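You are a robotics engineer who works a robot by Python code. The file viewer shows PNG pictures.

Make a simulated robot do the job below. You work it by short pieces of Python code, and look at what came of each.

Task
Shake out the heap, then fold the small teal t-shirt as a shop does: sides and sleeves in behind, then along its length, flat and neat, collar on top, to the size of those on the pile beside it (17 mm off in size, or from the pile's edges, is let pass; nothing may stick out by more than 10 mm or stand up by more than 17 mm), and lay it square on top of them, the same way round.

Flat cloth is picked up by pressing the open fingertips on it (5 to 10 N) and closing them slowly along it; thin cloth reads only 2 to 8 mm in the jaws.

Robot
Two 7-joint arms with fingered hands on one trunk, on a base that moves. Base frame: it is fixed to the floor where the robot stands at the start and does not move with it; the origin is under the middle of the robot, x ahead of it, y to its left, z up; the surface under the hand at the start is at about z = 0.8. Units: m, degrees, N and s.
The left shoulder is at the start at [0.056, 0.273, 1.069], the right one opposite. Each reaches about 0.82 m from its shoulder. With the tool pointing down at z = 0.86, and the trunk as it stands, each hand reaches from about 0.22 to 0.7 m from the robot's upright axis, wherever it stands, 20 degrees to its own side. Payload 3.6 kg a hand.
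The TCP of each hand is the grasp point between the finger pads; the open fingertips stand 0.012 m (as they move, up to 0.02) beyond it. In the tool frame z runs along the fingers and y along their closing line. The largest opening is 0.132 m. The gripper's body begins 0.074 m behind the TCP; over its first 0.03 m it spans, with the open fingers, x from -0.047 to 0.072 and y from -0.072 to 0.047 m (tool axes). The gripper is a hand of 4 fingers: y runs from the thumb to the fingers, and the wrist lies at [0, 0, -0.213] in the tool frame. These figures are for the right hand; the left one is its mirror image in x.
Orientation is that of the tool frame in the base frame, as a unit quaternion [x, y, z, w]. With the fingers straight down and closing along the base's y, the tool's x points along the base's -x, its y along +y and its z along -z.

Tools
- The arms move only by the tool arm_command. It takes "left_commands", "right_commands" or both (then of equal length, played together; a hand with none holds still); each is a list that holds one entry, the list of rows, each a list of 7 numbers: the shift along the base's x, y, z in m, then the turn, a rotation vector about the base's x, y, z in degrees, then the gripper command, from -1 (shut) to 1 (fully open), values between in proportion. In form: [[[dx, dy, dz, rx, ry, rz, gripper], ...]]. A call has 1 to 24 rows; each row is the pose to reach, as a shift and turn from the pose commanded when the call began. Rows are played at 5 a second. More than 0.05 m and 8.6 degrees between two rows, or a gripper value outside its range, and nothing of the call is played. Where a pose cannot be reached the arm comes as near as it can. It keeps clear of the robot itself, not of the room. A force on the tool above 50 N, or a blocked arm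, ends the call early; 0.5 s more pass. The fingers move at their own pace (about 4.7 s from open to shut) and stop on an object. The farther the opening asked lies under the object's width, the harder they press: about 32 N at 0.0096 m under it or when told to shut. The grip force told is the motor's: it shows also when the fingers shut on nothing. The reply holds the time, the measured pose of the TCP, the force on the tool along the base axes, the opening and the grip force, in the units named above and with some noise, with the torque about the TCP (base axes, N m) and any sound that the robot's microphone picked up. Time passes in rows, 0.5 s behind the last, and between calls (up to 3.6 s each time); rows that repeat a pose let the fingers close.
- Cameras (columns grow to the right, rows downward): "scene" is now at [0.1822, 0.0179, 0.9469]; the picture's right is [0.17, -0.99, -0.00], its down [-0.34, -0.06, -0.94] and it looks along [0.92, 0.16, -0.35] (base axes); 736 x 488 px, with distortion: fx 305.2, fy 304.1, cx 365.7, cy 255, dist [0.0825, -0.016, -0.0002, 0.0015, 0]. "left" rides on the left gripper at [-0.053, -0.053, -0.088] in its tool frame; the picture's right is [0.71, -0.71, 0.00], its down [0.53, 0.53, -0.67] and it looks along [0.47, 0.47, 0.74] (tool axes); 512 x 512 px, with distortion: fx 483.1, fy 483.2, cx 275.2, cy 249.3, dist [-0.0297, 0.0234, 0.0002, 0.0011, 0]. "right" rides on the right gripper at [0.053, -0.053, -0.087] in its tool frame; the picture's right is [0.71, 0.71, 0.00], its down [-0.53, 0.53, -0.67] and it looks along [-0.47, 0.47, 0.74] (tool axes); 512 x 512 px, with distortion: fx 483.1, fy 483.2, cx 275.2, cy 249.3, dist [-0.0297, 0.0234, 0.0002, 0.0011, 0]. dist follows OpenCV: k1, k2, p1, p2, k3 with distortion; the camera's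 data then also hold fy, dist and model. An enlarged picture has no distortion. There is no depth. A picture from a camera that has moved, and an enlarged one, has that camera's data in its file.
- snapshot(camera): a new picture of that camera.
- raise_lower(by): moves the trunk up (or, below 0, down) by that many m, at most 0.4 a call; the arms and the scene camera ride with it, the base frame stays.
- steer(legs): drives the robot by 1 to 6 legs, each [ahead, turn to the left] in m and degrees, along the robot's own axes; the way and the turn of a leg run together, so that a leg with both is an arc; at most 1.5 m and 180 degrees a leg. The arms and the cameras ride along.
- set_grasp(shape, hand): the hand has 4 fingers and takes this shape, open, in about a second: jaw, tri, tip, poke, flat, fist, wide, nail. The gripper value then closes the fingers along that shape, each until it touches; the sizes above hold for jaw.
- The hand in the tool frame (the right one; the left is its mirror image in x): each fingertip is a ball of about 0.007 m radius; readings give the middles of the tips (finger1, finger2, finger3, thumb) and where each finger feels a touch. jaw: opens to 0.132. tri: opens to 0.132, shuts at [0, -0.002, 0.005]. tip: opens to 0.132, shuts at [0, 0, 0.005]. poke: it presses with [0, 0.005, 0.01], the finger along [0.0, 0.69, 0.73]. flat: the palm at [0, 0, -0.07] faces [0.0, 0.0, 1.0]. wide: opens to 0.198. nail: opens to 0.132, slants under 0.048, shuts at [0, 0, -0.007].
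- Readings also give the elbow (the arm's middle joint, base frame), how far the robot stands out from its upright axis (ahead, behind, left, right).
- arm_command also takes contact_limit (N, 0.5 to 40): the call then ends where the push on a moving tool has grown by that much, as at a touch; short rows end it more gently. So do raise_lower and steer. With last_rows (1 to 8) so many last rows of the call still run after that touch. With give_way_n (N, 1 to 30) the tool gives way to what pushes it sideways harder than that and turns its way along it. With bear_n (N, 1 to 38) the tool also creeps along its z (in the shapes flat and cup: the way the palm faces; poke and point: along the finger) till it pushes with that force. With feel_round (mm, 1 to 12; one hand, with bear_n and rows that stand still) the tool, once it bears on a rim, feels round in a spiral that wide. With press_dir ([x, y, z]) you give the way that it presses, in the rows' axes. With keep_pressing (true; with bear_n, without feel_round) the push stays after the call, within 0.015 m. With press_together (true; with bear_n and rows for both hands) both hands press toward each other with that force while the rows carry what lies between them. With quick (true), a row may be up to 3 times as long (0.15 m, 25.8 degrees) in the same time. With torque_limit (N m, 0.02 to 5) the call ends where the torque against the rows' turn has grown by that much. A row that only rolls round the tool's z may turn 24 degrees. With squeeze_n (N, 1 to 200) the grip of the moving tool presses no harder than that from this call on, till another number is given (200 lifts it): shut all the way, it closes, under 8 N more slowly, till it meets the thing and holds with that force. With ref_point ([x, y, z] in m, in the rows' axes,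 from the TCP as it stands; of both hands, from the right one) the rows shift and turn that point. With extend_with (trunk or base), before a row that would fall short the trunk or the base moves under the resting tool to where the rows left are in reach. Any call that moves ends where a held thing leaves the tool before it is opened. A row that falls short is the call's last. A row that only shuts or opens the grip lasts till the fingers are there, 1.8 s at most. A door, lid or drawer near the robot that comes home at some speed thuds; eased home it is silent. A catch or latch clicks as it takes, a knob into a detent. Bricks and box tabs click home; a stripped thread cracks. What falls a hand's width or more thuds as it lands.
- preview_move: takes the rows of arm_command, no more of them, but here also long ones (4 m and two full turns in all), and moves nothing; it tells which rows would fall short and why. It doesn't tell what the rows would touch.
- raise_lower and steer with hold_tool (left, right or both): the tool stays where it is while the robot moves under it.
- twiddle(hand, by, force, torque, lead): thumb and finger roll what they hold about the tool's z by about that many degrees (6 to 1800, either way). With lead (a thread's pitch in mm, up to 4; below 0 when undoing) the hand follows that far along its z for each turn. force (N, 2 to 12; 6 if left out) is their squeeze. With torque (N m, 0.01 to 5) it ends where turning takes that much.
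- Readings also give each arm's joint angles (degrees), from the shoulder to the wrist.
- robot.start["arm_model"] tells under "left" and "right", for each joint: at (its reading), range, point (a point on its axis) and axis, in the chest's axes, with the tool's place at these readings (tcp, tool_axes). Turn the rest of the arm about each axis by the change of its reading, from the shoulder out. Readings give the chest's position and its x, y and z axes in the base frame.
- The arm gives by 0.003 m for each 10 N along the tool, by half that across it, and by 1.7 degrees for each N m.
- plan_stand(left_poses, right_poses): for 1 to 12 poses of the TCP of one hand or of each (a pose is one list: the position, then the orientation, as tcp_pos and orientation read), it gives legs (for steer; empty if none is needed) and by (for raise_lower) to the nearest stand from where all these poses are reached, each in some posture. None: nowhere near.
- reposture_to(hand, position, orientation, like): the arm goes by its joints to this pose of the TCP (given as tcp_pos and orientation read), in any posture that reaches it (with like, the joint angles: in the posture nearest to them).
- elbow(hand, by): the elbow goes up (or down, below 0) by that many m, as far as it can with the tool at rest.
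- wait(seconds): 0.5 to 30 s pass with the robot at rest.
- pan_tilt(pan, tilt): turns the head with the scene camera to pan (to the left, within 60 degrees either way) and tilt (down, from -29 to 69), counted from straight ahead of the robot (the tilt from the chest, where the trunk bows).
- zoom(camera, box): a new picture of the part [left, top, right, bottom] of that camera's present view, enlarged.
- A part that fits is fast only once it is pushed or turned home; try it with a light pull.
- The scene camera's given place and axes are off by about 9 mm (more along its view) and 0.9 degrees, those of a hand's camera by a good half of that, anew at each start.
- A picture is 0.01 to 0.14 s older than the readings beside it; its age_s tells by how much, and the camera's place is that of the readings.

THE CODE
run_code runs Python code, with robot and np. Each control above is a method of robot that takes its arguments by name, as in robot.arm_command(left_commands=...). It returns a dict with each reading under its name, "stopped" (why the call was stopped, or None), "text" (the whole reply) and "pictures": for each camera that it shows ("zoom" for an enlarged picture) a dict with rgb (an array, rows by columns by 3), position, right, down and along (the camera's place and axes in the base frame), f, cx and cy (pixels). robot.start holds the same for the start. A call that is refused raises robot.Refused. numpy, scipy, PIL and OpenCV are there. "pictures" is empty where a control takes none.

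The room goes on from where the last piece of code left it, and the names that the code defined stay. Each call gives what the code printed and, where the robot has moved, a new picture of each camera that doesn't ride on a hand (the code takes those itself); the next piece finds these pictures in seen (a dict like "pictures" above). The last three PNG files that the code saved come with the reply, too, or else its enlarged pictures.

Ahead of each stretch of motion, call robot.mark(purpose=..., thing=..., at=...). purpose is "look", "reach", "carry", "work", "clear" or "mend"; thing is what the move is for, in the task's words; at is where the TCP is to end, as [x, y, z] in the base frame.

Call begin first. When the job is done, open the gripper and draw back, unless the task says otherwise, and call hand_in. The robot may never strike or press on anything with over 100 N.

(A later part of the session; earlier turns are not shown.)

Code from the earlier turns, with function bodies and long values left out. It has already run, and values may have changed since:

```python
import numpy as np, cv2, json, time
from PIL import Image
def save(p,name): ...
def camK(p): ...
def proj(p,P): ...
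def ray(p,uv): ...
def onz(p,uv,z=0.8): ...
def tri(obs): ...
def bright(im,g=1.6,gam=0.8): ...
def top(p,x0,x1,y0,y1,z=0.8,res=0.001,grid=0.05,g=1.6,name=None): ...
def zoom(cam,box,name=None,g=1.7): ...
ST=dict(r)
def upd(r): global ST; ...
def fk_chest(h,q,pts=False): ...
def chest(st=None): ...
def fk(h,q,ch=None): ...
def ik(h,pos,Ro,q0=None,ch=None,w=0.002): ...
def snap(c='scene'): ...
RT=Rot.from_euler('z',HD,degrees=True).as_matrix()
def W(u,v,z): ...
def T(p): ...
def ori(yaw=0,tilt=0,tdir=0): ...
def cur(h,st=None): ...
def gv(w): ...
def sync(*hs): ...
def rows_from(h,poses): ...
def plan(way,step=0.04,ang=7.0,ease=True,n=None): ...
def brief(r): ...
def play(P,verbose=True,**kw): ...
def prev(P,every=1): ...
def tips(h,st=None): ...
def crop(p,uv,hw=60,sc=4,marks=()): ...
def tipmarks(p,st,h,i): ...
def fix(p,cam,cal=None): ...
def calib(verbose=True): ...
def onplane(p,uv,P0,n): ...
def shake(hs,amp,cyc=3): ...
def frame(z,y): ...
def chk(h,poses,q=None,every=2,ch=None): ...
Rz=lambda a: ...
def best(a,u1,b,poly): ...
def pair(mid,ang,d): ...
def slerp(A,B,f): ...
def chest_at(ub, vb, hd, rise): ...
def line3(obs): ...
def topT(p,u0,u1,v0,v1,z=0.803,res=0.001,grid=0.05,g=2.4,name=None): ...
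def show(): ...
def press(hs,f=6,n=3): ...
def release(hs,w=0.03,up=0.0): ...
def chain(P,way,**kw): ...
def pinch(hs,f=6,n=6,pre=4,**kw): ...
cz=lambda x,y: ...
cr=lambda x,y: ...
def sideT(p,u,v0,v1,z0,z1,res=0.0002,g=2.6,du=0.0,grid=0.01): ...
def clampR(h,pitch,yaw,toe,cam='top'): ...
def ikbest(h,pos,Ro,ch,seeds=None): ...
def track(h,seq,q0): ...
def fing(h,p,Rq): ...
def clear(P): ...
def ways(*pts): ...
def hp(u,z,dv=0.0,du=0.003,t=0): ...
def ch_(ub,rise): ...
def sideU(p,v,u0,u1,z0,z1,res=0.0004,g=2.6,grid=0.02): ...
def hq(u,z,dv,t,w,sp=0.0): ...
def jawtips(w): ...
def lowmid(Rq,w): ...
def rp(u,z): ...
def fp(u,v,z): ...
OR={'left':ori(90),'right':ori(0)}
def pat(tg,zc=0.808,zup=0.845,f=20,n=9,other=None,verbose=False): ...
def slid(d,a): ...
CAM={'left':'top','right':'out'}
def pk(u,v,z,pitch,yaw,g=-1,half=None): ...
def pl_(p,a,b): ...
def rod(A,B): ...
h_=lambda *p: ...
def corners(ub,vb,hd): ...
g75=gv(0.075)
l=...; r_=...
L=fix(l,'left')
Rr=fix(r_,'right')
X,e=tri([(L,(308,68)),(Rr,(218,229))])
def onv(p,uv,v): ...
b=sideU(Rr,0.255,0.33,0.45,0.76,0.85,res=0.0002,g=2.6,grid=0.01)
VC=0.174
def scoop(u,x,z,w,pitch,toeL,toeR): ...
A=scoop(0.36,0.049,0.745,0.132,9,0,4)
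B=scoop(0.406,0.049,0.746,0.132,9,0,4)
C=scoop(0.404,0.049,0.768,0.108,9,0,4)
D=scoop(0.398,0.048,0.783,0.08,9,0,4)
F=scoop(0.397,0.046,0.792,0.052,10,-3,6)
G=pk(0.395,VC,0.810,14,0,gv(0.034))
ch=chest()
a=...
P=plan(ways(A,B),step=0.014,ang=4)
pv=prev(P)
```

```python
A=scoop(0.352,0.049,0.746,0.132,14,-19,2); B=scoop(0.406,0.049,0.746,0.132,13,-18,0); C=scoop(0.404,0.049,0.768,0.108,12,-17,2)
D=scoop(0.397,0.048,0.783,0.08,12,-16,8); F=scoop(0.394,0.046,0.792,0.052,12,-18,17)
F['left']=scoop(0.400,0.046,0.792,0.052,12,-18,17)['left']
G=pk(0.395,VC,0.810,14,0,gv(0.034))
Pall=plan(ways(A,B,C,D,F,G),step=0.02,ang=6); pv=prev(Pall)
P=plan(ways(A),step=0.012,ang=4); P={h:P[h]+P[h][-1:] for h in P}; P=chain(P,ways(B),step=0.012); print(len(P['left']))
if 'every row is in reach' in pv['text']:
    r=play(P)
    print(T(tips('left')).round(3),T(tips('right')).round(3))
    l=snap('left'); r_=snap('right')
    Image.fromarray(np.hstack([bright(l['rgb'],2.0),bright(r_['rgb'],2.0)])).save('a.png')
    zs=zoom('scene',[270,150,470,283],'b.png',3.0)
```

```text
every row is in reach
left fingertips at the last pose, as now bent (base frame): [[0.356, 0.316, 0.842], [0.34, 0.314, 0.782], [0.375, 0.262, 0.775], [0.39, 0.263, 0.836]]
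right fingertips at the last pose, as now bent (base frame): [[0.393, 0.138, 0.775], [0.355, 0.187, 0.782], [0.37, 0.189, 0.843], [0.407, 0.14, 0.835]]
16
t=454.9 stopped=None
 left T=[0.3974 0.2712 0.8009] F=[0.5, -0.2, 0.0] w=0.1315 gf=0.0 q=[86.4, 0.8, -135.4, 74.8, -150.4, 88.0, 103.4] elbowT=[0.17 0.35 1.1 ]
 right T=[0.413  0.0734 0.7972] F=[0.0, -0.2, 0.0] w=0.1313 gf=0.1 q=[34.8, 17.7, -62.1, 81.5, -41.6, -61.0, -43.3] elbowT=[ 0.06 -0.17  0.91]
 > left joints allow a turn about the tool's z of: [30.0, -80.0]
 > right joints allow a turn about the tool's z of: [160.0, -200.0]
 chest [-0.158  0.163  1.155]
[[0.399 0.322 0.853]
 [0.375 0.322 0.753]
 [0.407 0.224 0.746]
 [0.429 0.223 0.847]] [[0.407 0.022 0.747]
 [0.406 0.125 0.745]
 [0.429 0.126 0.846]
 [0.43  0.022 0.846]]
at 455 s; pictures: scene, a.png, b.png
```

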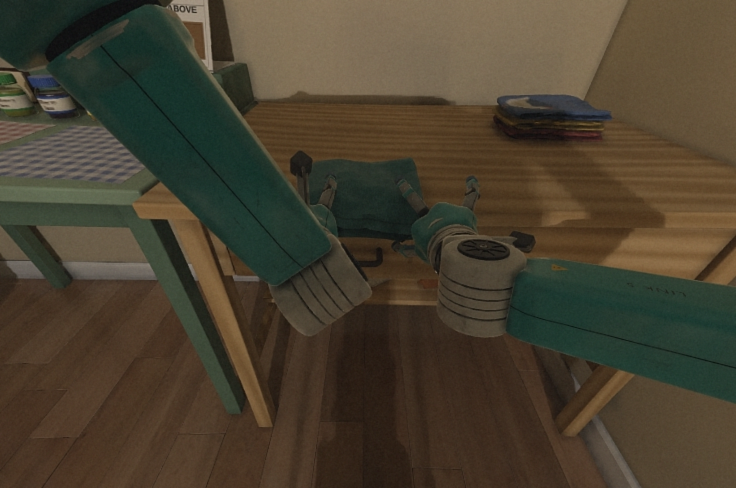

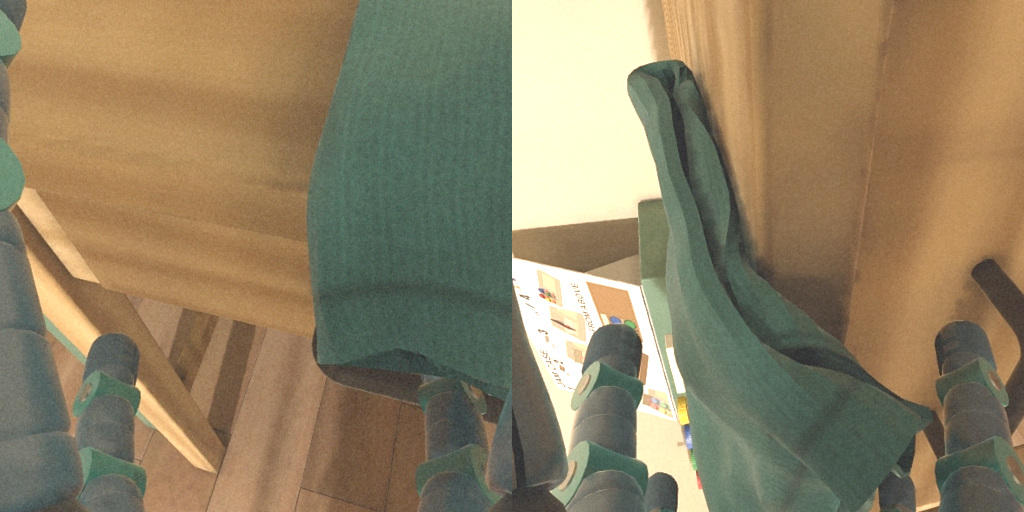

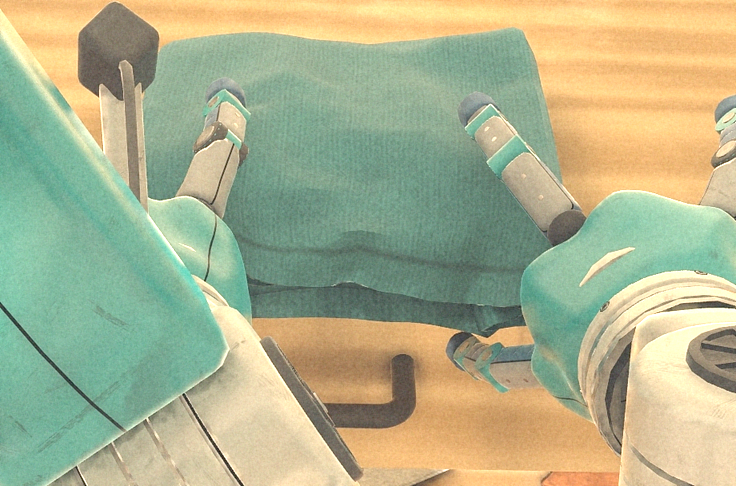

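```python
robot.mark(purpose='reach',thing='open end of the folded teal t-shirt',at=G['left'][0].tolist())
KW=np.array([0.132,0.108,0.08,0.052])
KP=np.array([[0.406,0.049,0.746,13,-18,0,0],[0.404,0.049,0.767,12,-17,2,0],[0.396,0.048,0.783,12,-16,8,0.002],[0.393,0.046,0.793,12,-18,17,0.006]])
rows={h:[] for h in OR}
for w in np.linspace(0.132,0.052,17)[1:]:
    q=[np.interp(-w,-KW,KP[:,i]) for i in range(7)]
    a=scoop(q[0],q[1],q[2],w,q[3],q[4],q[5]); a['left']=scoop(q[0]+q[6],q[1],q[2],w,q[3],q[4],q[5])['left']
    for h in OR: rows[h].append(a[h])
r=play(rows)
print(T(tips('left')).round(3),T(tips('right')).round(3))
l=snap('left'); r_=snap('right')
Image.fromarray(np.hstack([bright(l['rgb'],2.0),bright(r_['rgb'],2.0)])).save('a.png')
zs=zoom('scene',[270,150,470,283],'b.png',3.0)
```

```text
t=459.1 stopped=None
 left T=[0.3922 0.2414 0.8182] F=[0.1, 0.3, 0.3] w=0.0477 gf=0.1 q=[87.9, -1.8, -132.5, 73.6, -148.2, 90.0, 100.9] elbowT=[0.17 0.33 1.1 ]
 right T=[0.3995 0.1042 0.8156] F=[0.2, -0.2, -0.3] w=0.0498 gf=0.0 q=[36.1, 25.0, -65.2, 88.4, -40.4, -46.6, -40.3] elbowT=[ 0.06 -0.2   0.93]
 > left joints allow a turn about the tool's z of: [10.0, -80.0]
 > right joints allow a turn about the tool's z of: [170.0, -200.0]
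 chest [-0.157  0.163  1.157]
[[0.396 0.262 0.838]
 [0.386 0.261 0.799]
 [0.398 0.224 0.797]
 [0.408 0.223 0.837]] [[0.405 0.087 0.795]
 [0.393 0.123 0.797]
 [0.402 0.123 0.835]
 [0.414 0.085 0.835]]
at 460 s; pictures: scene, a.png, b.png
```

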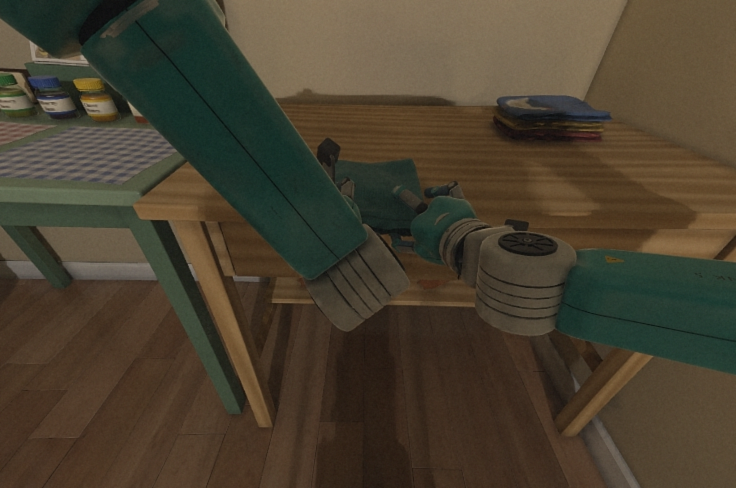

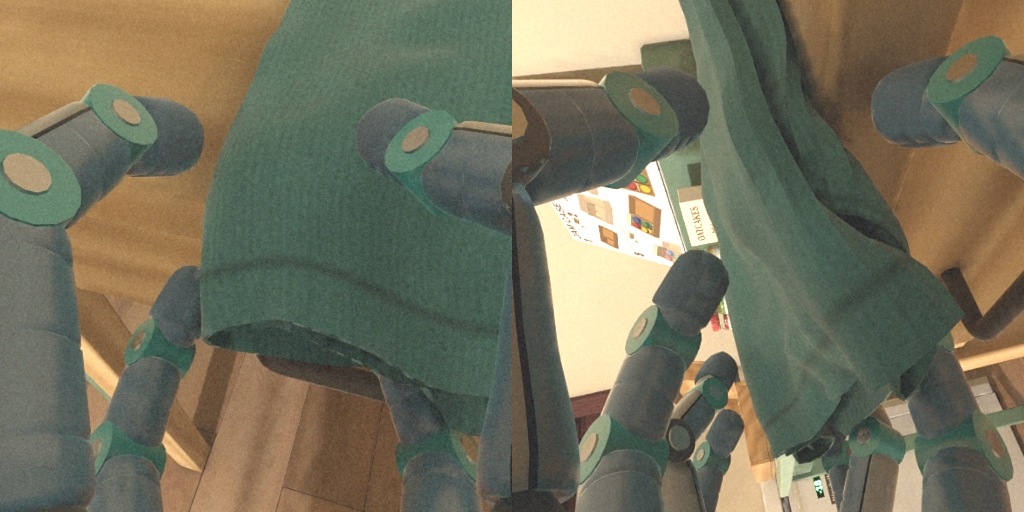

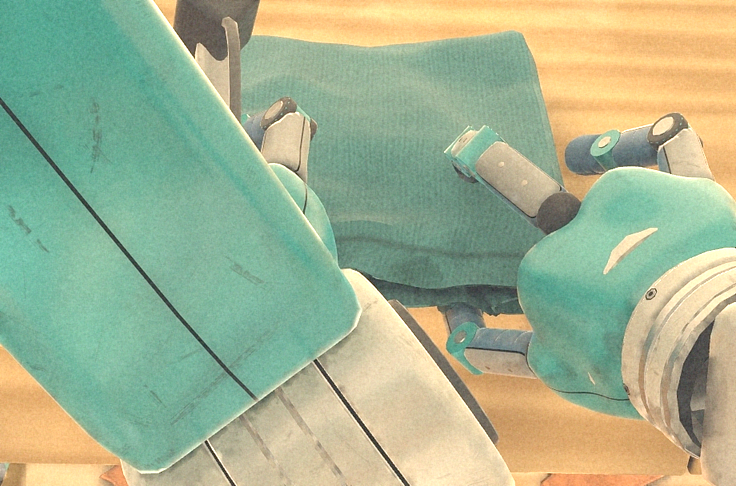

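```python
Rr=fix(r_,'right'); L=fix(l,'left')
Image.fromarray(sideU(Rr,0.094,0.35,0.45,0.76,0.85,res=0.00018,g=2.8,grid=0.01)).save('a.png')
zoom('right',[250,300,462,512],'b.png',3.2); zoom('scene',[365,210,425,250],'c.png',3.6)
print(T(Rr['position']))
print('left edge',T(onz(L,[(202,338),(205,230),(235,110)],0.815)).round(3).tolist())
```

```text
[0.3417394  0.01796292 0.83120495]
left edge [[0.365, 0.249, 0.815], [0.392, 0.26, 0.815], [0.438, 0.269, 0.815]]
at 460 s; pictures: a.png, b.png, c.png
```

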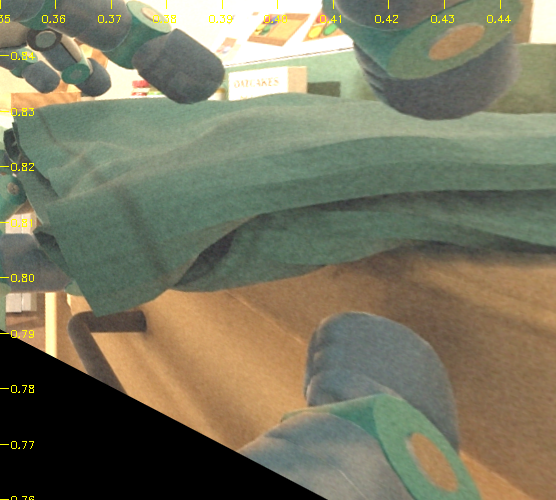

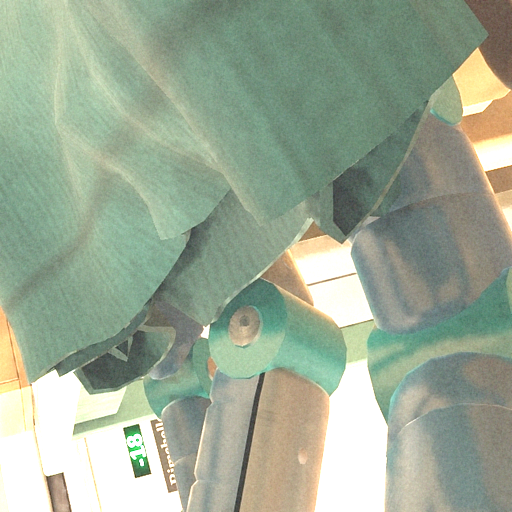

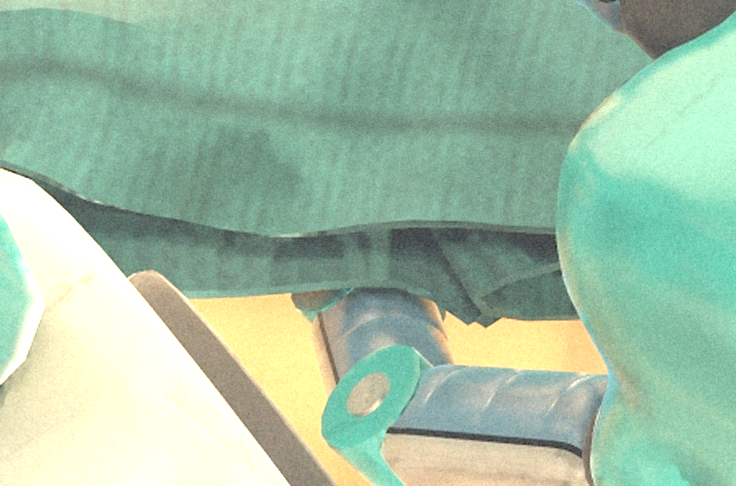

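```python
G=pk(0.395,VC,0.8095,14,0,gv(0.038)); H=pk(0.397,VC,0.8085,14,0,-1)
P=plan(ways(G),step=0.004,ang=3)
for h in OR:
    n=len(P[h]); P[h]=[(p,Rq,gv(0.05-0.012*(i+1)/n)) for i,(p,Rq,g) in enumerate(P[h])]
    for f,w in((0.3,0.031),(0.6,0.024),(1,0.017),(1,0.010),(1,0.003),(1,0),(1,0)):
        P[h].append((G[h][0]+(H[h][0]-G[h][0])*f,H[h][1],gv(w)))
r=play(P,squeeze_n=24)
for h in OR: print(T(tips(h)).round(4).tolist())
print([k for k in r if 'touch' in k],[r[k] for k in r if 'touch' in k])
l=snap('left'); r_=snap('right')
Image.fromarray(np.hstack([bright(l['rgb'],2.2),bright(r_['rgb'],2.2)])).save('a.png')
zs=zoom('scene',[270,150,470,283],'b.png',3.0)
```

```text
t=463.2 stopped=None
 left T=[0.3964 0.2368 0.8092] F=[-0.2, -0.2, 2.3] w=0.0250 gf=23.8 q=[82.4, -5.7, -127.6, 59.9, -144.6, 91.6, 91.5] elbowT=[0.15 0.32 1.07]
 right T=[0.3973 0.1115 0.8103] F=[0.4, -0.2, 2.8] w=0.0237 gf=24.0 q=[36.4, 29.4, -64.5, 86.5, -44.3, -27.7, -32.5] elbowT=[ 0.06 -0.23  0.94]
 > left joints allow a turn about the tool's z of: [0.0, -90.0]
 > right joints allow a turn about the tool's z of: [160.0, -160.0]
 chest [-0.158  0.163  1.158]
[[0.3958, 0.2442, 0.8163], [0.3918, 0.2439, 0.8031], [0.399, 0.2308, 0.8009], [0.4043, 0.2296, 0.8162]]
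[[0.3994, 0.1054, 0.8021], [0.3928, 0.1177, 0.8048], [0.3971, 0.119, 0.8177], [0.4049, 0.1052, 0.8172]]
[] []
at 464 s; pictures: scene, a.png, b.png
```

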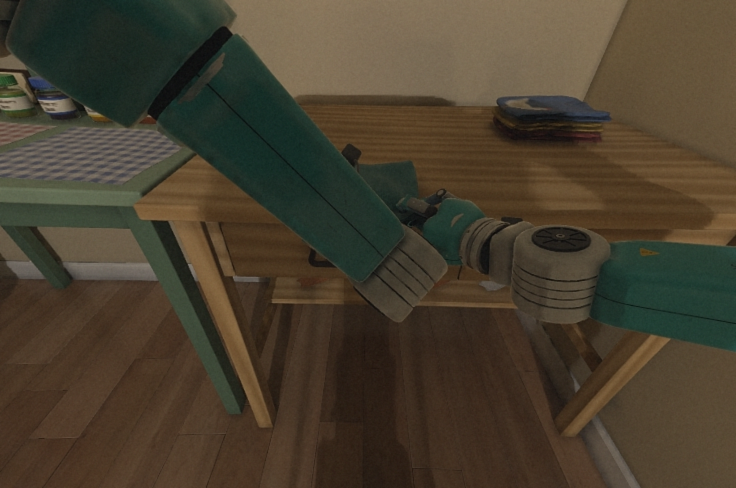

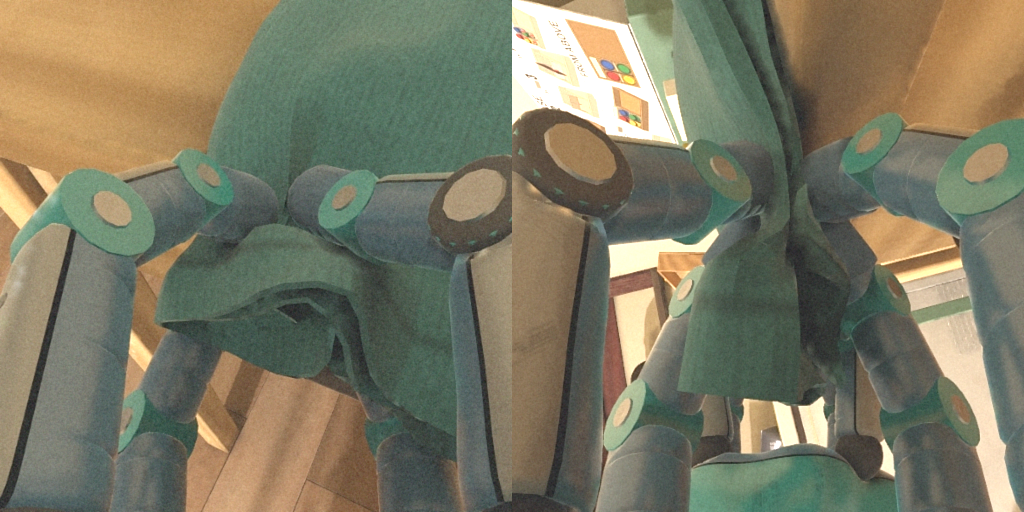

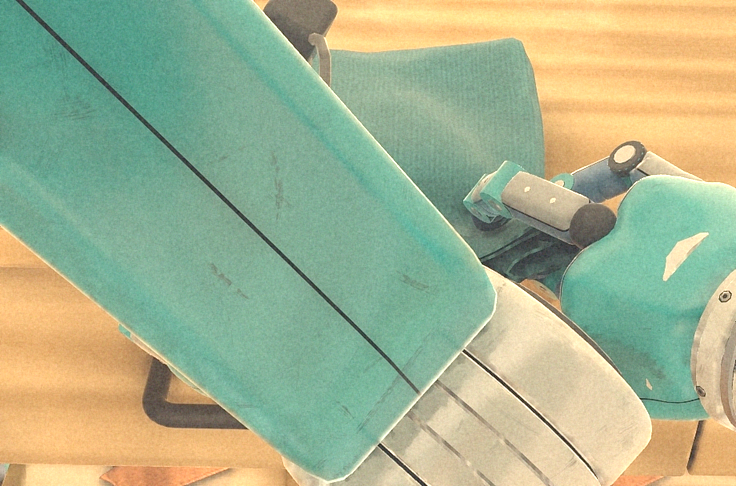

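```python
robot.mark(purpose='carry',thing='folded teal t-shirt',at=W(0.905,-0.335,0.89).tolist())
P=plan(ways(pk(0.398,VC,0.83,20,0),pk(0.41,VC,0.90,45,0)),step=0.016,ang=5); pv=prev(P)
if 'every row is in reach' in pv['text']:
    r=play(P)
    for h in OR: t=tips(h); print(np.linalg.norm(t[0]-t[2]).round(4),np.linalg.norm(t[1]-t[3]).round(4))
    l=snap('left'); r_=snap('right')
    Image.fromarray(np.hstack([bright(l['rgb'],2.2),bright(r_['rgb'],2.2)])).save('a.png')
    zs=zoom('scene',[270,110,470,243],'b.png',3.0)
```

```text
every row is in reach
left fingertips at the last pose, as now bent (base frame): [[0.378, 0.295, 0.906], [0.368, 0.293, 0.897], [0.374, 0.281, 0.891], [0.387, 0.282, 0.902]]
right fingertips at the last pose, as now bent (base frame): [[0.391, 0.157, 0.891], [0.384, 0.168, 0.897], [0.395, 0.17, 0.906], [0.403, 0.158, 0.901]]
t=466.2 stopped=None
 left T=[0.4099 0.2366 0.8999] F=[0.0, -0.5, -0.3] w=0.0229 gf=24.4 q=[98.7, 10.6, -109.4, 73.6, -119.3, 83.2, 59.3] elbowT=[0.19 0.37 1.19]
 right T=[0.4098 0.1105 0.8998] F=[0.2, 0.7, -0.3] w=0.0221 gf=23.8 q=[73.0, 44.0, -84.6, 98.2, 32.6, -33.4, -47.0] elbowT=[ 0.16 -0.25  1.12]
 > left joints allow a turn about the tool's z of: [180.0, -140.0]
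 > right joints allow a turn about the tool's z of: [160.0, -160.0]
 chest [-0.157  0.163  1.158]
0.0207 0.0226
0.0208 0.022
at 468 s; pictures: scene, a.png, b.png
```

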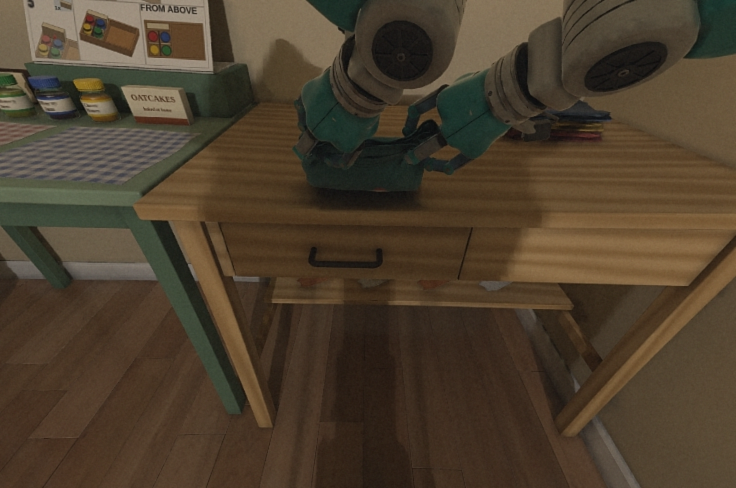

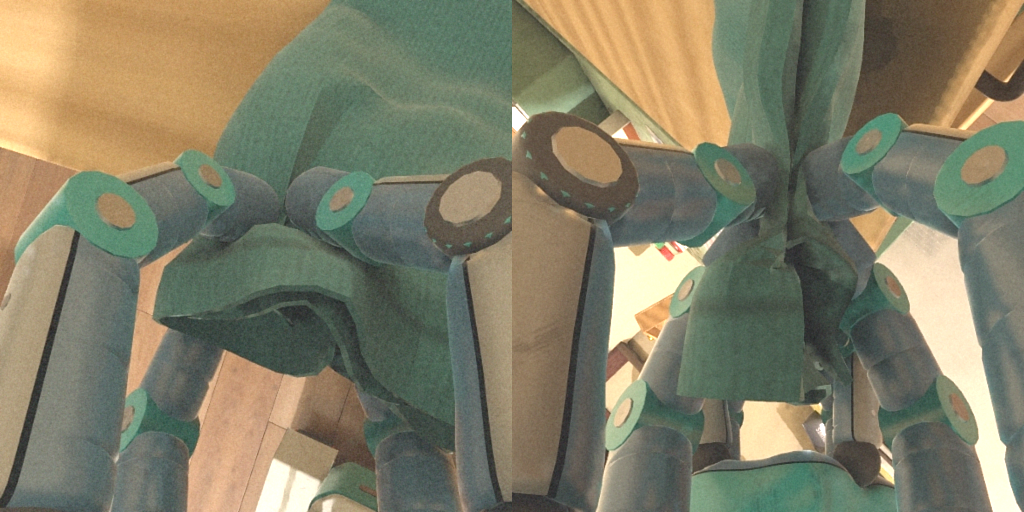

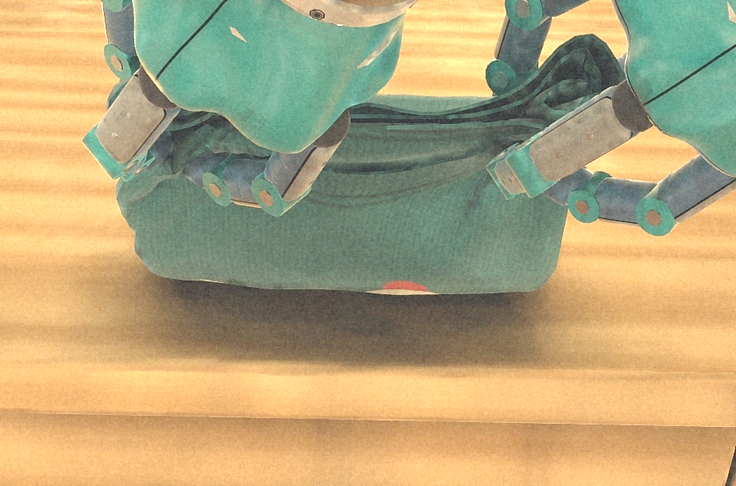

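```python
print(ST['time'])
b0=T([*ST['robot x, y, heading'][:2],0]); h0=ST['robot x, y, heading'][2]-7.4
ST1=(0.205,-0.115,-24.0)
rel=Rz(-ST1[2])@(np.array([0.835,-0.14,0])-np.array([ST1[0],ST1[1],0])); m=b0+Rz(h0)@rel; yw=-90-ST1[2]+h0
print(rel.round(3),m.round(3),yw)
P=plan(ways(pk(0.425,VC,0.97,62,0),pk(0.43,0.19,1.035,72,-4),pk(0.43,0.29,1.07,78,-32),pk(m[0],m[1],1.078,82,yw)),step=0.018,ang=4.5); print(len(P['left'])); pv=prev(P)
for h in OR: chk(h,P[h],every=4)
```

```text
466.2
[0.586 0.233 0.   ] [0.42  0.398 0.   ] -65.5
24
right hand would fall short: row 21, 22, 23, 24 (row 21: the arm would meet the robot's body; short by 0.004 m and 1.0 degrees; no clear posture reaches the last pose from here; it does with the base 0.3 m ahead and 0.0 to the left and the trunk moved by -0.15; with extend_with the robot looks for a place from which the rows are in reach)
left fingertips at the last pose, as now bent (base frame): [[0.428, 0.48, 1.081], [0.42, 0.492, 1.079], [0.409, 0.485, 1.072], [0.418, 0.471, 1.073]]
right fingertips at the last pose, as now bent (base frame): [[0.303, 0.418, 1.072], [0.314, 0.425, 1.079], [0.321, 0.413, 1.081], [0.311, 0.405, 1.073]]
[0.41 0.24 0.91] [  99.   11. -108.   73. -117.   83.   56.] 0.0 0.0 [0.19 0.37 1.19]
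[0.43 0.24 0.98] [ 103.   14.  -99.   61. -103.   88.   30.] 0.0 0.0 [0.18 0.37 1.22]
[0.44 0.26 1.04] [106.  17. -94.  55. -96.  92.  10.] 0.0 0.0 [0.18 0.39 1.25]
[0.45 0.31 1.06] [106.  30. -93.  66. -97.  86.  -7.] 0.0 0.0 [0.18 0.45 1.27]
[0.47 0.36 1.07] [105.  40. -92.  72. -97.  80. -27.] 0.0 0.0 [0.17 0.51 1.28]
[0.47 0.4  1.08] [103.  49. -90.  77. -96.  73. -47.] 0.0 0.0 [0.16 0.56 1.28]
[0.48 0.42 1.08] [101.  54. -89.  77. -94.  70. -62.] 0.0 0.0 [0.15 0.58 1.27]
[0.41 0.11 0.91] [ 76.  44. -86.  97.  38. -32. -49.] 0.0 0.0 [ 0.17 -0.24  1.13]
[0.43 0.11 0.98] [ 81.  43. -74.  87.  81. -46. -79.] 0.0 0.0 [ 0.17 -0.23  1.16]
[0.42 0.13 1.04] [ 88.  39. -71.  80.  92. -57. -75.] 0.0 0.0 [ 0.18 -0.2   1.2 ]
[0.41 0.2  1.06] [ 95.  31. -74.  80.  83. -61. -44.] 0.0 0.0 [ 0.19 -0.15  1.22]
[0.39 0.26 1.07] [103.  19. -75.  72.  79. -67. -21.] 0.0 0.0 [ 0.19 -0.07  1.24]
[0.37 0.33 1.08] [109.   3. -76.  54.  77. -72.  -4.] 0.0 0.0 [0.16 0.02 1.24]
[0.36 0.37 1.08] [115. -14. -75.  29.  79. -75.  -3.] 0.0 0.0 [0.11 0.1  1.23]
at 469 s; pictures: scene
```

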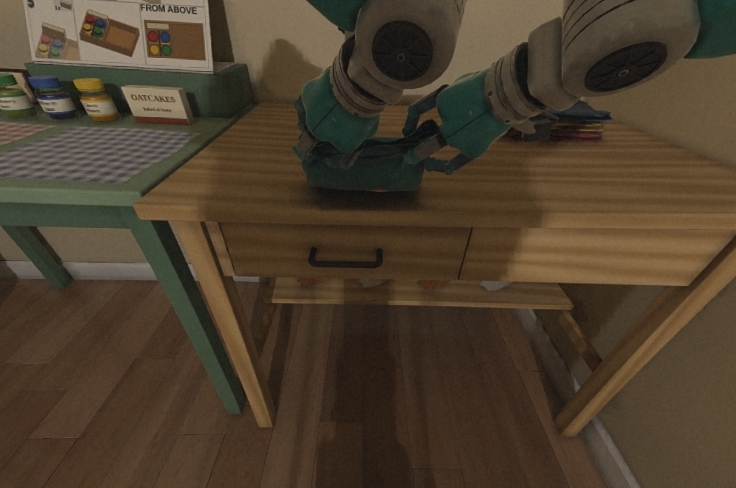

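```python
def equiv(stand,u,v,z,pitch,yaw=-90,dz=0.0):
    ub,vb,hd=stand; b0=T([*ST['robot x, y, heading'][:2],0]); h0=ST['robot x, y, heading'][2]-7.4
    rel=Rz(-hd)@(np.array([u,v,0])-np.array([ub,vb,0])); m=b0+Rz(h0)@rel
    return pk(m[0],m[1],z+dz,pitch,yaw-hd+h0)
def ok(a,via=None):
    P=plan(ways(*((via or [pk(0.425,VC,0.99,66,0),pk(0.42,0.2,1.03,76,-30)])+[a])),step=0.04,ang=8)
    n=len(P['left']); idx=sorted(set(np.linspace(0,n-1,min(n,24)).round().astype(int)))
    t=robot.preview_move(**{h+'_commands':[rows_from(h,[P[h][i] for i in idx])] for h in P})['text']
    out=[]
    for ln in t.split('\n'):
        if 'fall short' in ln:
            why=ln.split('(',1)[1]; out.append(ln[0].upper()+':'+('body' if 'body' in why else 'str' if 'stretched' in why else 'other' if 'other' in why else 'jnt')+why.split('short by')[1].split(' m')[0])
    return ','.join(out) or 'ok'
stages=[(-0.14,1.075,82),(-0.19,1.02,85),(-0.24,0.975,88),(-0.29,0.925,92),(-0.33,0.895,95)]
for hd in(-10,-16,-22,-28,-34):
    print(hd,[ok(equiv((0.21,-0.12,hd),0.842,v,z,pt)) for v,z,pt in stages])
```

```text
-10 ['ok', 'ok', 'L:str 0.005', 'L:str 0.031', 'L:body 0.032']
-16 ['R:body 0.007', 'ok', 'ok', 'L:str 0.021', 'L:str 0.029']
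-22 ['R:body 0.034', 'ok', 'ok', 'L:str 0.008', 'L:str 0.025']
-28 ['R:body 0.019', 'R:body 0.025', 'ok', 'ok', 'L:str 0.022']
-34 ['R:body 0.02', 'R:body 0.028', 'R:body 0.027', 'R:body 0.01', 'ok']
at 469 s; pictures: scene
```

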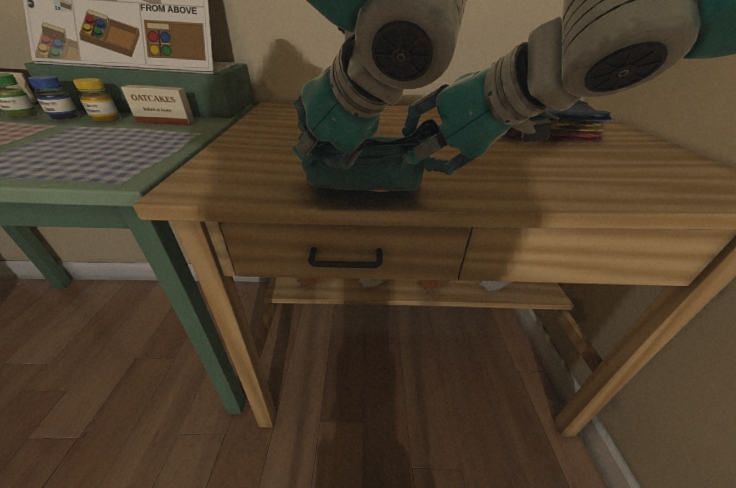

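```python
stages=[(-0.14,1.075,82),(-0.17,1.04,84),(-0.21,1.0,86),(-0.25,0.965,88),(-0.29,0.925,91),(-0.335,0.895,94)]
for toes,dz in(((-27,31),0.06),((-33,37),0.0),((-33,37),0.05)):
    TOE={'left':toes[0],'right':toes[1]}; print(toes,dz)
    for hd in(-10,-16,-22,-28,-33):
        print('  ',hd,[ok(equiv((0.21+dz*0.08,-0.125,hd),0.842,v,z,pt,dz=dz)) for v,z,pt in stages])
TOE={'left':-27,'right':31}
```

```text
(-27, 31) 0.06
   -10 ['ok', 'ok', 'L:str 0.004', 'L:str 0.006', 'L:str 0.021', 'L:body 0.025']
   -16 ['R:body 0.011', 'ok', 'ok', 'ok', 'L:str 0.007', 'L:body 0.019']
   -22 ['R:body 0.005', 'R:body 0.012', 'ok', 'ok', 'ok', 'L:body 0.014']
   -28 ['R:body 0.04', 'R:body 0.01', 'R:body 0.014', 'ok', 'ok', 'L:str 0.005']
   -33 ['R:body 0.028', 'R:body 0.009', 'R:body 0.009', 'R:body 0.012', 'ok', 'ok']
(-33, 37) 0.0
   -10 ['ok', 'ok', 'ok', 'L:str 0.019', 'L:body 0.019', 'L:body 0.028']
   -16 ['ok', 'ok', 'ok', 'ok', 'L:str 0.026', 'L:str 0.021']
   -22 ['R:body 0.012', 'R:body 0.006', 'ok', 'ok', 'ok', 'L:str 0.011']
   -28 ['R:body 0.007', 'R:body 0.02', 'R:body 0.008', 'ok', 'ok', 'L:str 0.017']
   -33 ['R:body 0.038', 'R:body 0.037', 'R:body 0.019', 'R:body 0.01', 'ok', 'ok']
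(-33, 37) 0.05
   -10 ['ok', 'ok', 'ok', 'L:body 0.012', 'L:str 0.012', 'L:body 0.024']
   -16 ['R:body 0.004', 'ok', 'ok', 'ok', 'L:str 0.015', 'L:body 0.014']
   -22 ['R:body 0.016', 'R:body 0.007', 'ok', 'ok', 'ok', 'L:str 0.028']
   -28 ['R:body 0.01', 'R:body 0.023', 'R:body 0.007', 'ok', 'ok', 'ok']
   -33 ['R:body 0.008', 'R:body 0.017', 'R:body 0.036', 'R:body 0.008', 'ok', 'ok']
at 469 s; pictures: scene
```

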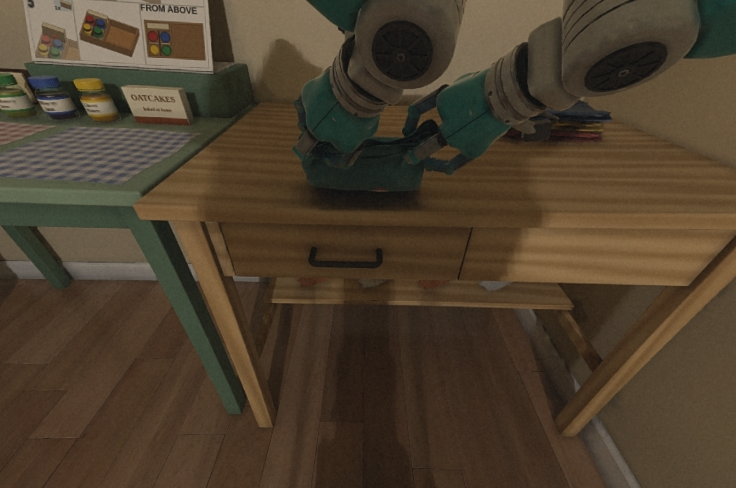

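```python
ST1=(0.21,-0.12,-14.0)
w1=[pk(0.425,VC,0.97,62,0),pk(0.43,0.185,1.035,72,-4)]
TOE={'left':-30,'right':34}
w1+=[pk(0.435,0.24,1.07,78,-36),equiv(ST1,0.835,-0.145,1.078,82)]
P=plan(ways(*w1),step=0.016,ang=4); print(len(P['left'])); pv=prev(P)
if 'every row is in reach' in pv['text']:
    r=play(P)
    for h in OR: t=tips(h); print(np.linalg.norm(t[0]-t[2]).round(4),np.linalg.norm(t[1]-t[3]).round(4))
    l=snap('left'); r_=snap('right')
    Image.fromarray(np.hstack([bright(l['rgb'],2.0),bright(r_['rgb'],2.0)])).save('a.png')
    s=snap('scene'); Image.fromarray(bright(s['rgb'],2.2)).save('b.png')
```

```text
28
every row is in reach
left fingertips at the last pose, as now bent (base frame): [[0.473, 0.367, 1.081], [0.468, 0.38, 1.079], [0.456, 0.375, 1.072], [0.462, 0.36, 1.073]]
right fingertips at the last pose, as now bent (base frame): [[0.34, 0.327, 1.072], [0.352, 0.332, 1.079], [0.357, 0.319, 1.081], [0.346, 0.313, 1.073]]
t=477.6 stopped=None
 left T=[0.5089 0.3081 1.078 ] F=[-0.2, 0.2, -0.2] w=0.0218 gf=23.8 q=[103.5, 37.1, -88.7, 63.9, -93.8, 66.8, -67.3] elbowT=[0.18 0.49 1.26]
 right T=[0.3863 0.2748 1.078 ] F=[0.1, 0.1, -0.3] w=0.0218 gf=23.6 q=[109.9, 8.1, -79.7, 62.6, 73.5, -78.9, 18.0] elbowT=[ 0.17 -0.    1.26]
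 > left joints allow a turn about the tool's z of: [100.0, -240.0]
 > right joints allow a turn about the tool's z of: [150.0, -150.0]
 chest [-0.157  0.163  1.157]
0.0213 0.0202
0.0201 0.0196
at 480 s; pictures: scene, a.png, b.png
```

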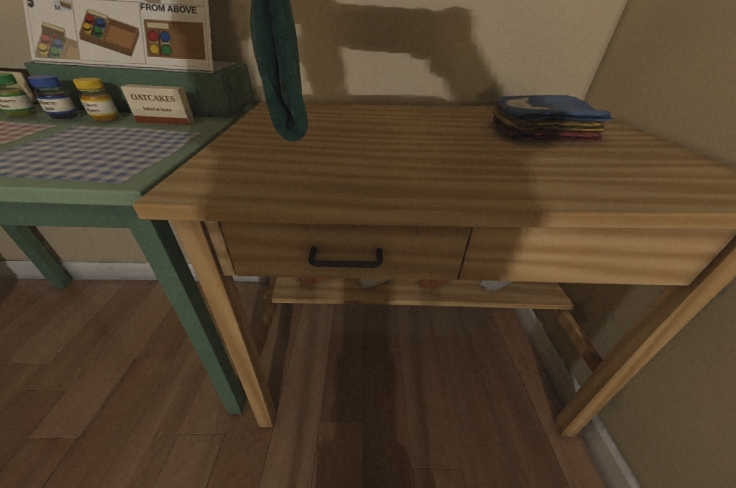

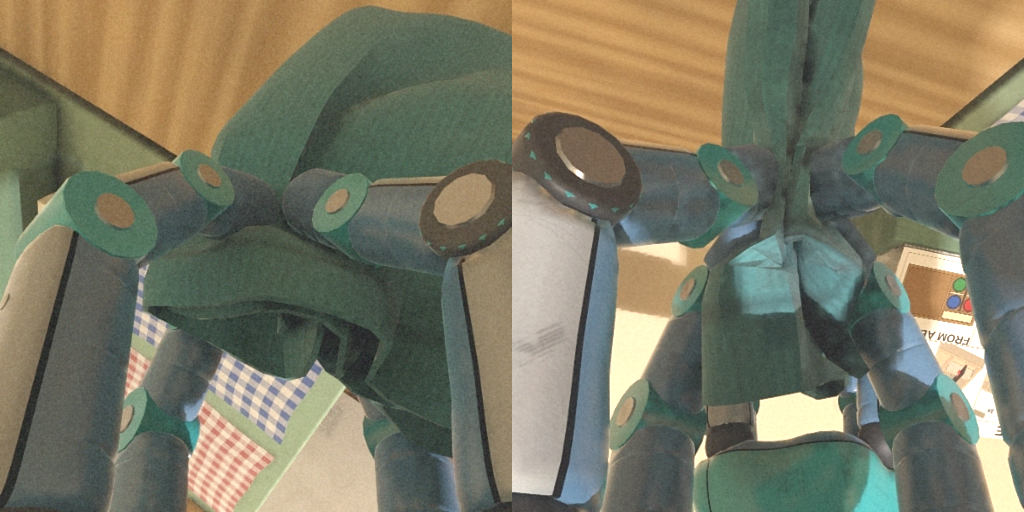

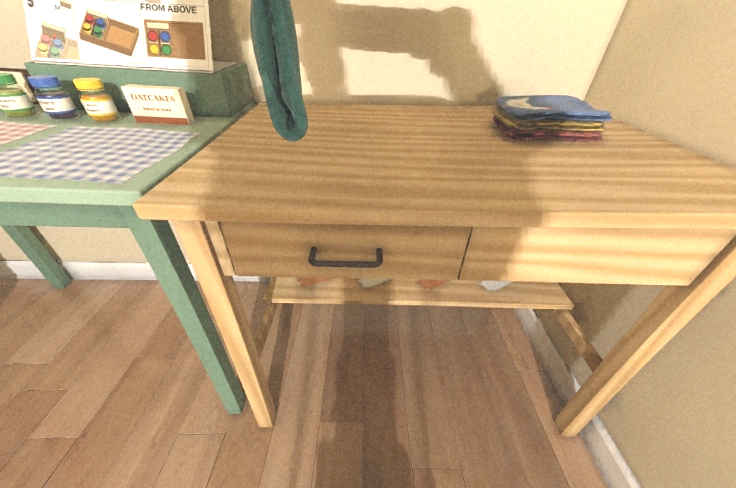

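```python
S=fix(s,'scene'); c,d=ray(S,[(295,140)]); cT,dT=T(c),T(d[0])
for u in(0.35,0.36,0.37): print((cT+dT*(u-cT[0])/dT[0]).round(3))
from scipy.optimize import fsolve
def drive(x,legs,n=20):
    x=np.array(x,float); tr=[x.copy()]
    for a,t in legs:
        for i in range(n):
            h=np.radians(x[2]+t/n/2); x+= [a/n*np.cos(h),a/n*np.sin(h),t/n]; tr.append(x.copy())
    return np.array(tr)
x0=[*T([*ST['robot x, y, heading'][:2],0])[:2],ST['robot x, y, heading'][2]-7.4]; print(x0)
goal=(0.205,-0.12,-14)
f=lambda q:drive(x0,[(0.09,q[0]),(q[1],q[2])])[-1]-goal
q=fsolve(f,[-60,0.4,46]); legs=[[0.09,float(q[0])],[float(q[1]),float(q[2])]]; print(legs)
tr=drive(x0,legs)
for x in tr[::5]:
    hand=np.array([x[0],x[1],0])+Rz(x[2])@np.array([0.55,0.11,0]); sh=np.array([x[0],x[1],0])+Rz(x[2])@np.array([0.056,-0.35,0])
    print(x.round(3),corners(*x)[1:3].round(3).tolist(),hand[:2].round(2),sh[:2].round(2))
```

```text
[0.35  0.252 0.925]
[0.36  0.255 0.922]
[0.37  0.257 0.919]
[np.float64(-0.16361961219284507), np.float64(0.1595019514171002), 0.5]
[[0.09, -63.5138802951574], [0.3894250311169615, 49.013880295157364]]
[-0.164  0.16   0.5  ] [[0.094, -0.083], [-0.421, -0.088]] [0.39 0.27] [-0.1  -0.19]
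[ -0.141   0.157 -15.378] [[0.04, -0.147], [-0.457, -0.011]] [0.42 0.12] [-0.18 -0.2 ]
[ -0.121   0.148 -31.257] [[-0.03, -0.194], [-0.47, 0.073]] [ 0.41 -0.04] [-0.25 -0.18]
[ -0.103   0.134 -47.135] [[-0.11, -0.22], [-0.46, 0.157]] [ 0.35 -0.19] [-0.32 -0.15]
[ -0.091   0.115 -63.014] [[-0.193, -0.223], [-0.427, 0.236]] [ 0.26 -0.33] [-0.38 -0.09]
[-3.700e-02  3.400e-02 -5.076e+01] [[-0.066, -0.319], [-0.392, 0.08]] [ 0.4  -0.32] [-0.27 -0.23]
[ 3.2000e-02 -3.5000e-02 -3.8507e+01] [[0.079, -0.385], [-0.324, -0.064]] [ 0.53 -0.29] [-0.14 -0.34]
[  0.114  -0.087 -26.253] [[0.234, -0.419], [-0.228, -0.191]] [ 0.66 -0.23] [ 0.01 -0.43]
[  0.205  -0.12  -14.   ] [[0.393, -0.419], [-0.107, -0.295]] [ 0.77 -0.15] [ 0.17 -0.47]
at 480 s; pictures: none, as the robot has not moved
```

```python
print(ST['stands out'])
r=upd(robot.steer(legs=legs)); brief(r); sync()
x0=[*T([*ST['robot x, y, heading'][:2],0])[:2],ST['robot x, y, heading'][2]-7.4]; print(x0,r['stands out'])
l=snap('left'); r_=snap('right')
Image.fromarray(np.hstack([bright(l['rgb'],2.0),bright(r_['rgb'],2.0)])).save('a.png')
s=snap('scene'); Image.fromarray(bright(s['rgb'],2.2)).save('b.png')
```

```text
[0.7, 0.26, 0.41, 0.35]
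t=487.3 stopped=None
 left T=[ 0.8921 -0.1627  1.0775] F=[-0.3, 0.5, -0.2] w=0.0216 gf=24.2 q=[103.6, 36.8, -88.7, 63.4, -93.7, 67.3, -67.6] elbowT=[0.62 0.1  1.26]
 right T=[ 0.7659 -0.1638  1.0782] F=[0.2, 0.2, -0.6] w=0.0214 gf=24.2 q=[109.6, 8.5, -79.4, 63.0, 73.3, -78.7, 18.1] elbowT=[ 0.48 -0.38  1.26]
 chest [ 0.212 -0.133  1.157]
[np.float64(0.20447541233149844), np.float64(-0.13143019345593196), -14.7] [0.7, 0.26, 0.4, 0.35]
at 490 s; pictures: scene, a.png, b.png
```

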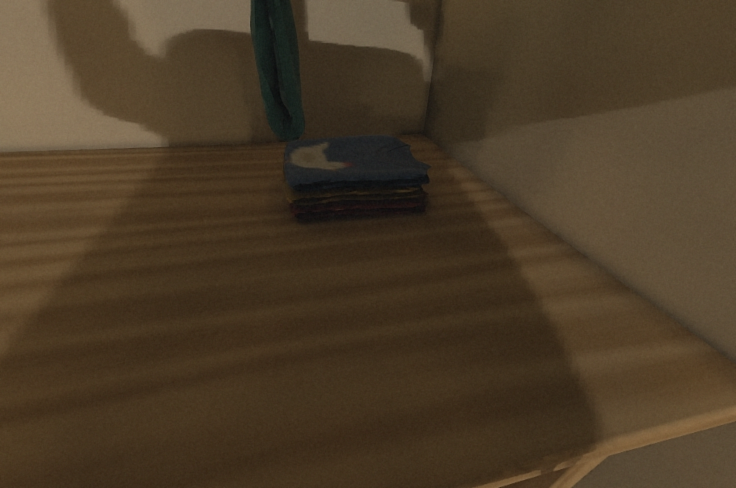

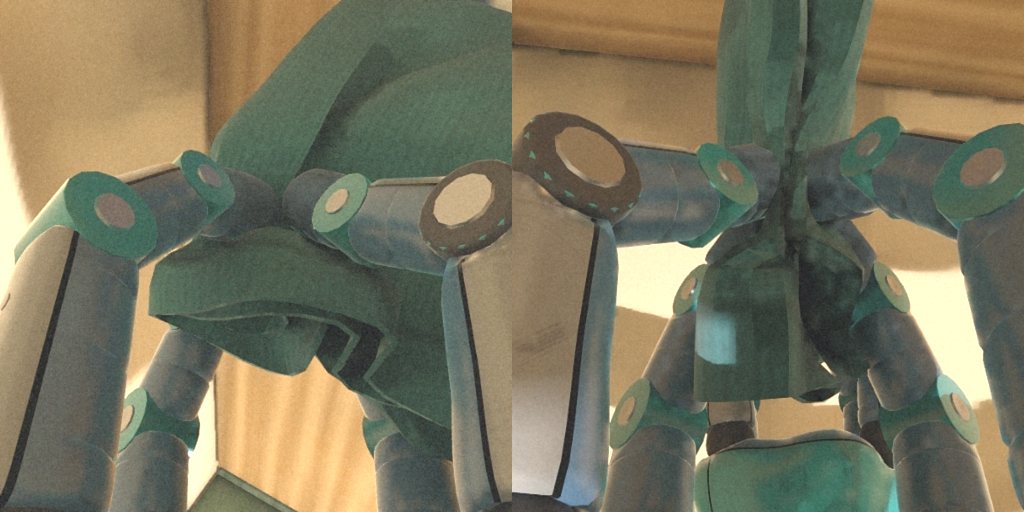

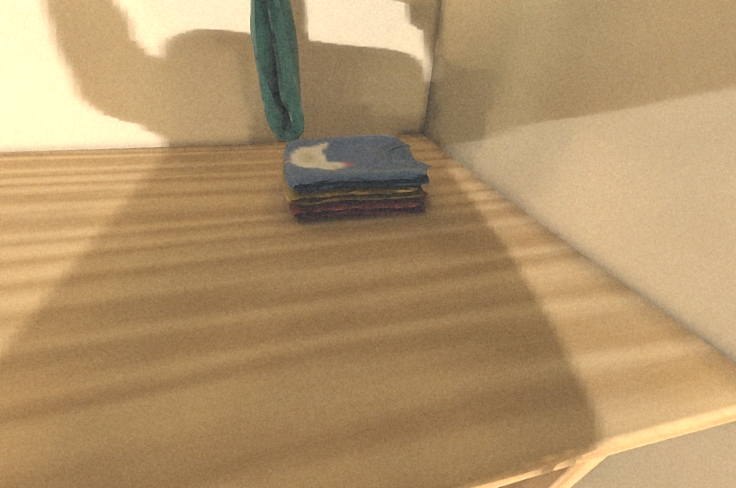

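```python
zp=fix(zoom('scene',[262,110,442,230],'a.png',3.6),'scene')
topT(zp,0.70,0.98,-0.42,-0.10,z=0.860,res=0.0005,grid=0.02,name='b.png',g=3.6)
S=fix(s,'scene')
print('wall line',T(onz(S,[(440,145),(550,225),(720,350)],0.802)).round(3).tolist())
print('front edge',T(onz(S,[(480,480),(600,447),(730,408)],0.802)).round(3).tolist())
print(T(zp['position']))
```

```text
wall line [[1.029, -0.511, 0.802], [0.671, -0.513, 0.802], [0.464, -0.506, 0.802]]
front edge [[0.42, -0.257, 0.802], [0.421, -0.345, 0.802], [0.424, -0.458, 0.802]]
[ 0.36853304 -0.16710306  1.03345591]
at 490 s; pictures: a.png, b.png
```

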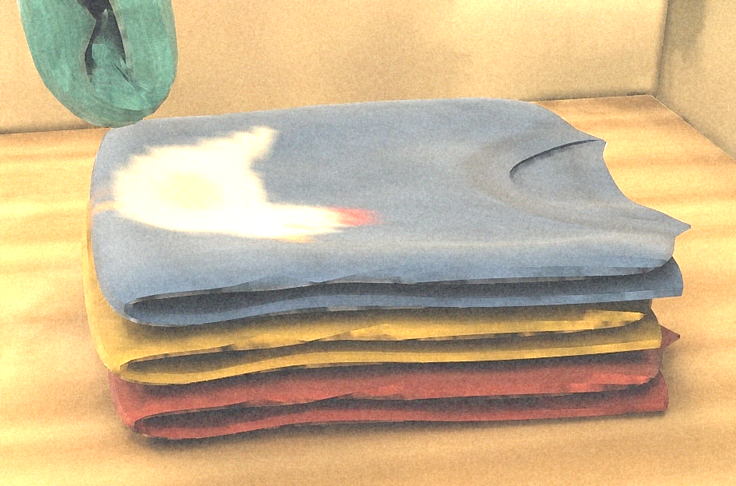

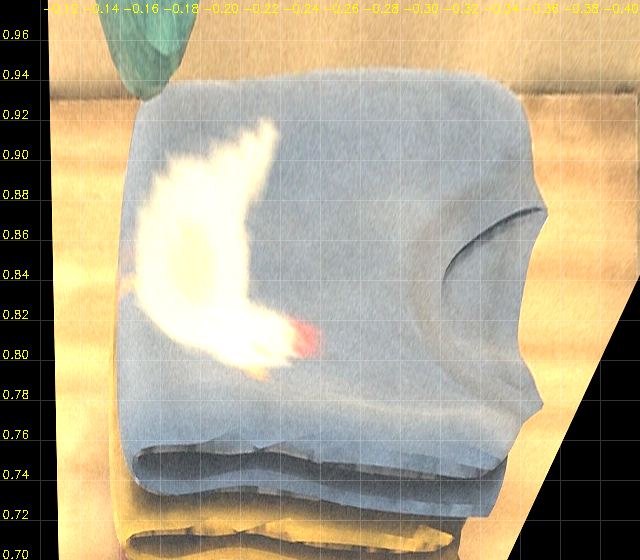

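```python
print('pile foot',T(onz(zp,[(150,440),(400,425),(662,412)],0.803)).round(3).tolist())
c,d=ray(zp,[(125,127),(22,20),(178,30),(105,60)]); cT,dT=T(c),T(d)
for u in(0.735,0.745): print((cT+dT*((u-cT[0])/dT[:,:1])).round(3).tolist())
c,d=ray(zp,[(130,305),(400,275),(670,262),(683,296),(95,240)]); cT,dT=T(c),T(d)
print((cT+dT*((0.755-cT[0])/dT[:,:1])).round(3).tolist())
zoom('scene',[225,0,345,150],'a.png',3.6)
```

```text
pile foot [[0.763, -0.169, 0.803], [0.755, -0.257, 0.803], [0.744, -0.354, 0.803]]
[[0.735, -0.173, 0.92], [0.735, -0.15, 0.949], [0.735, -0.19, 0.945], [0.735, -0.17, 0.938]]
[[0.745, -0.173, 0.917], [0.745, -0.15, 0.947], [0.745, -0.191, 0.943], [0.745, -0.17, 0.936]]
[[0.755, -0.168, 0.858], [0.755, -0.257, 0.86], [0.755, -0.354, 0.857], [0.755, -0.361, 0.843], [0.755, -0.16, 0.88]]
at 490 s; pictures: a.png
```

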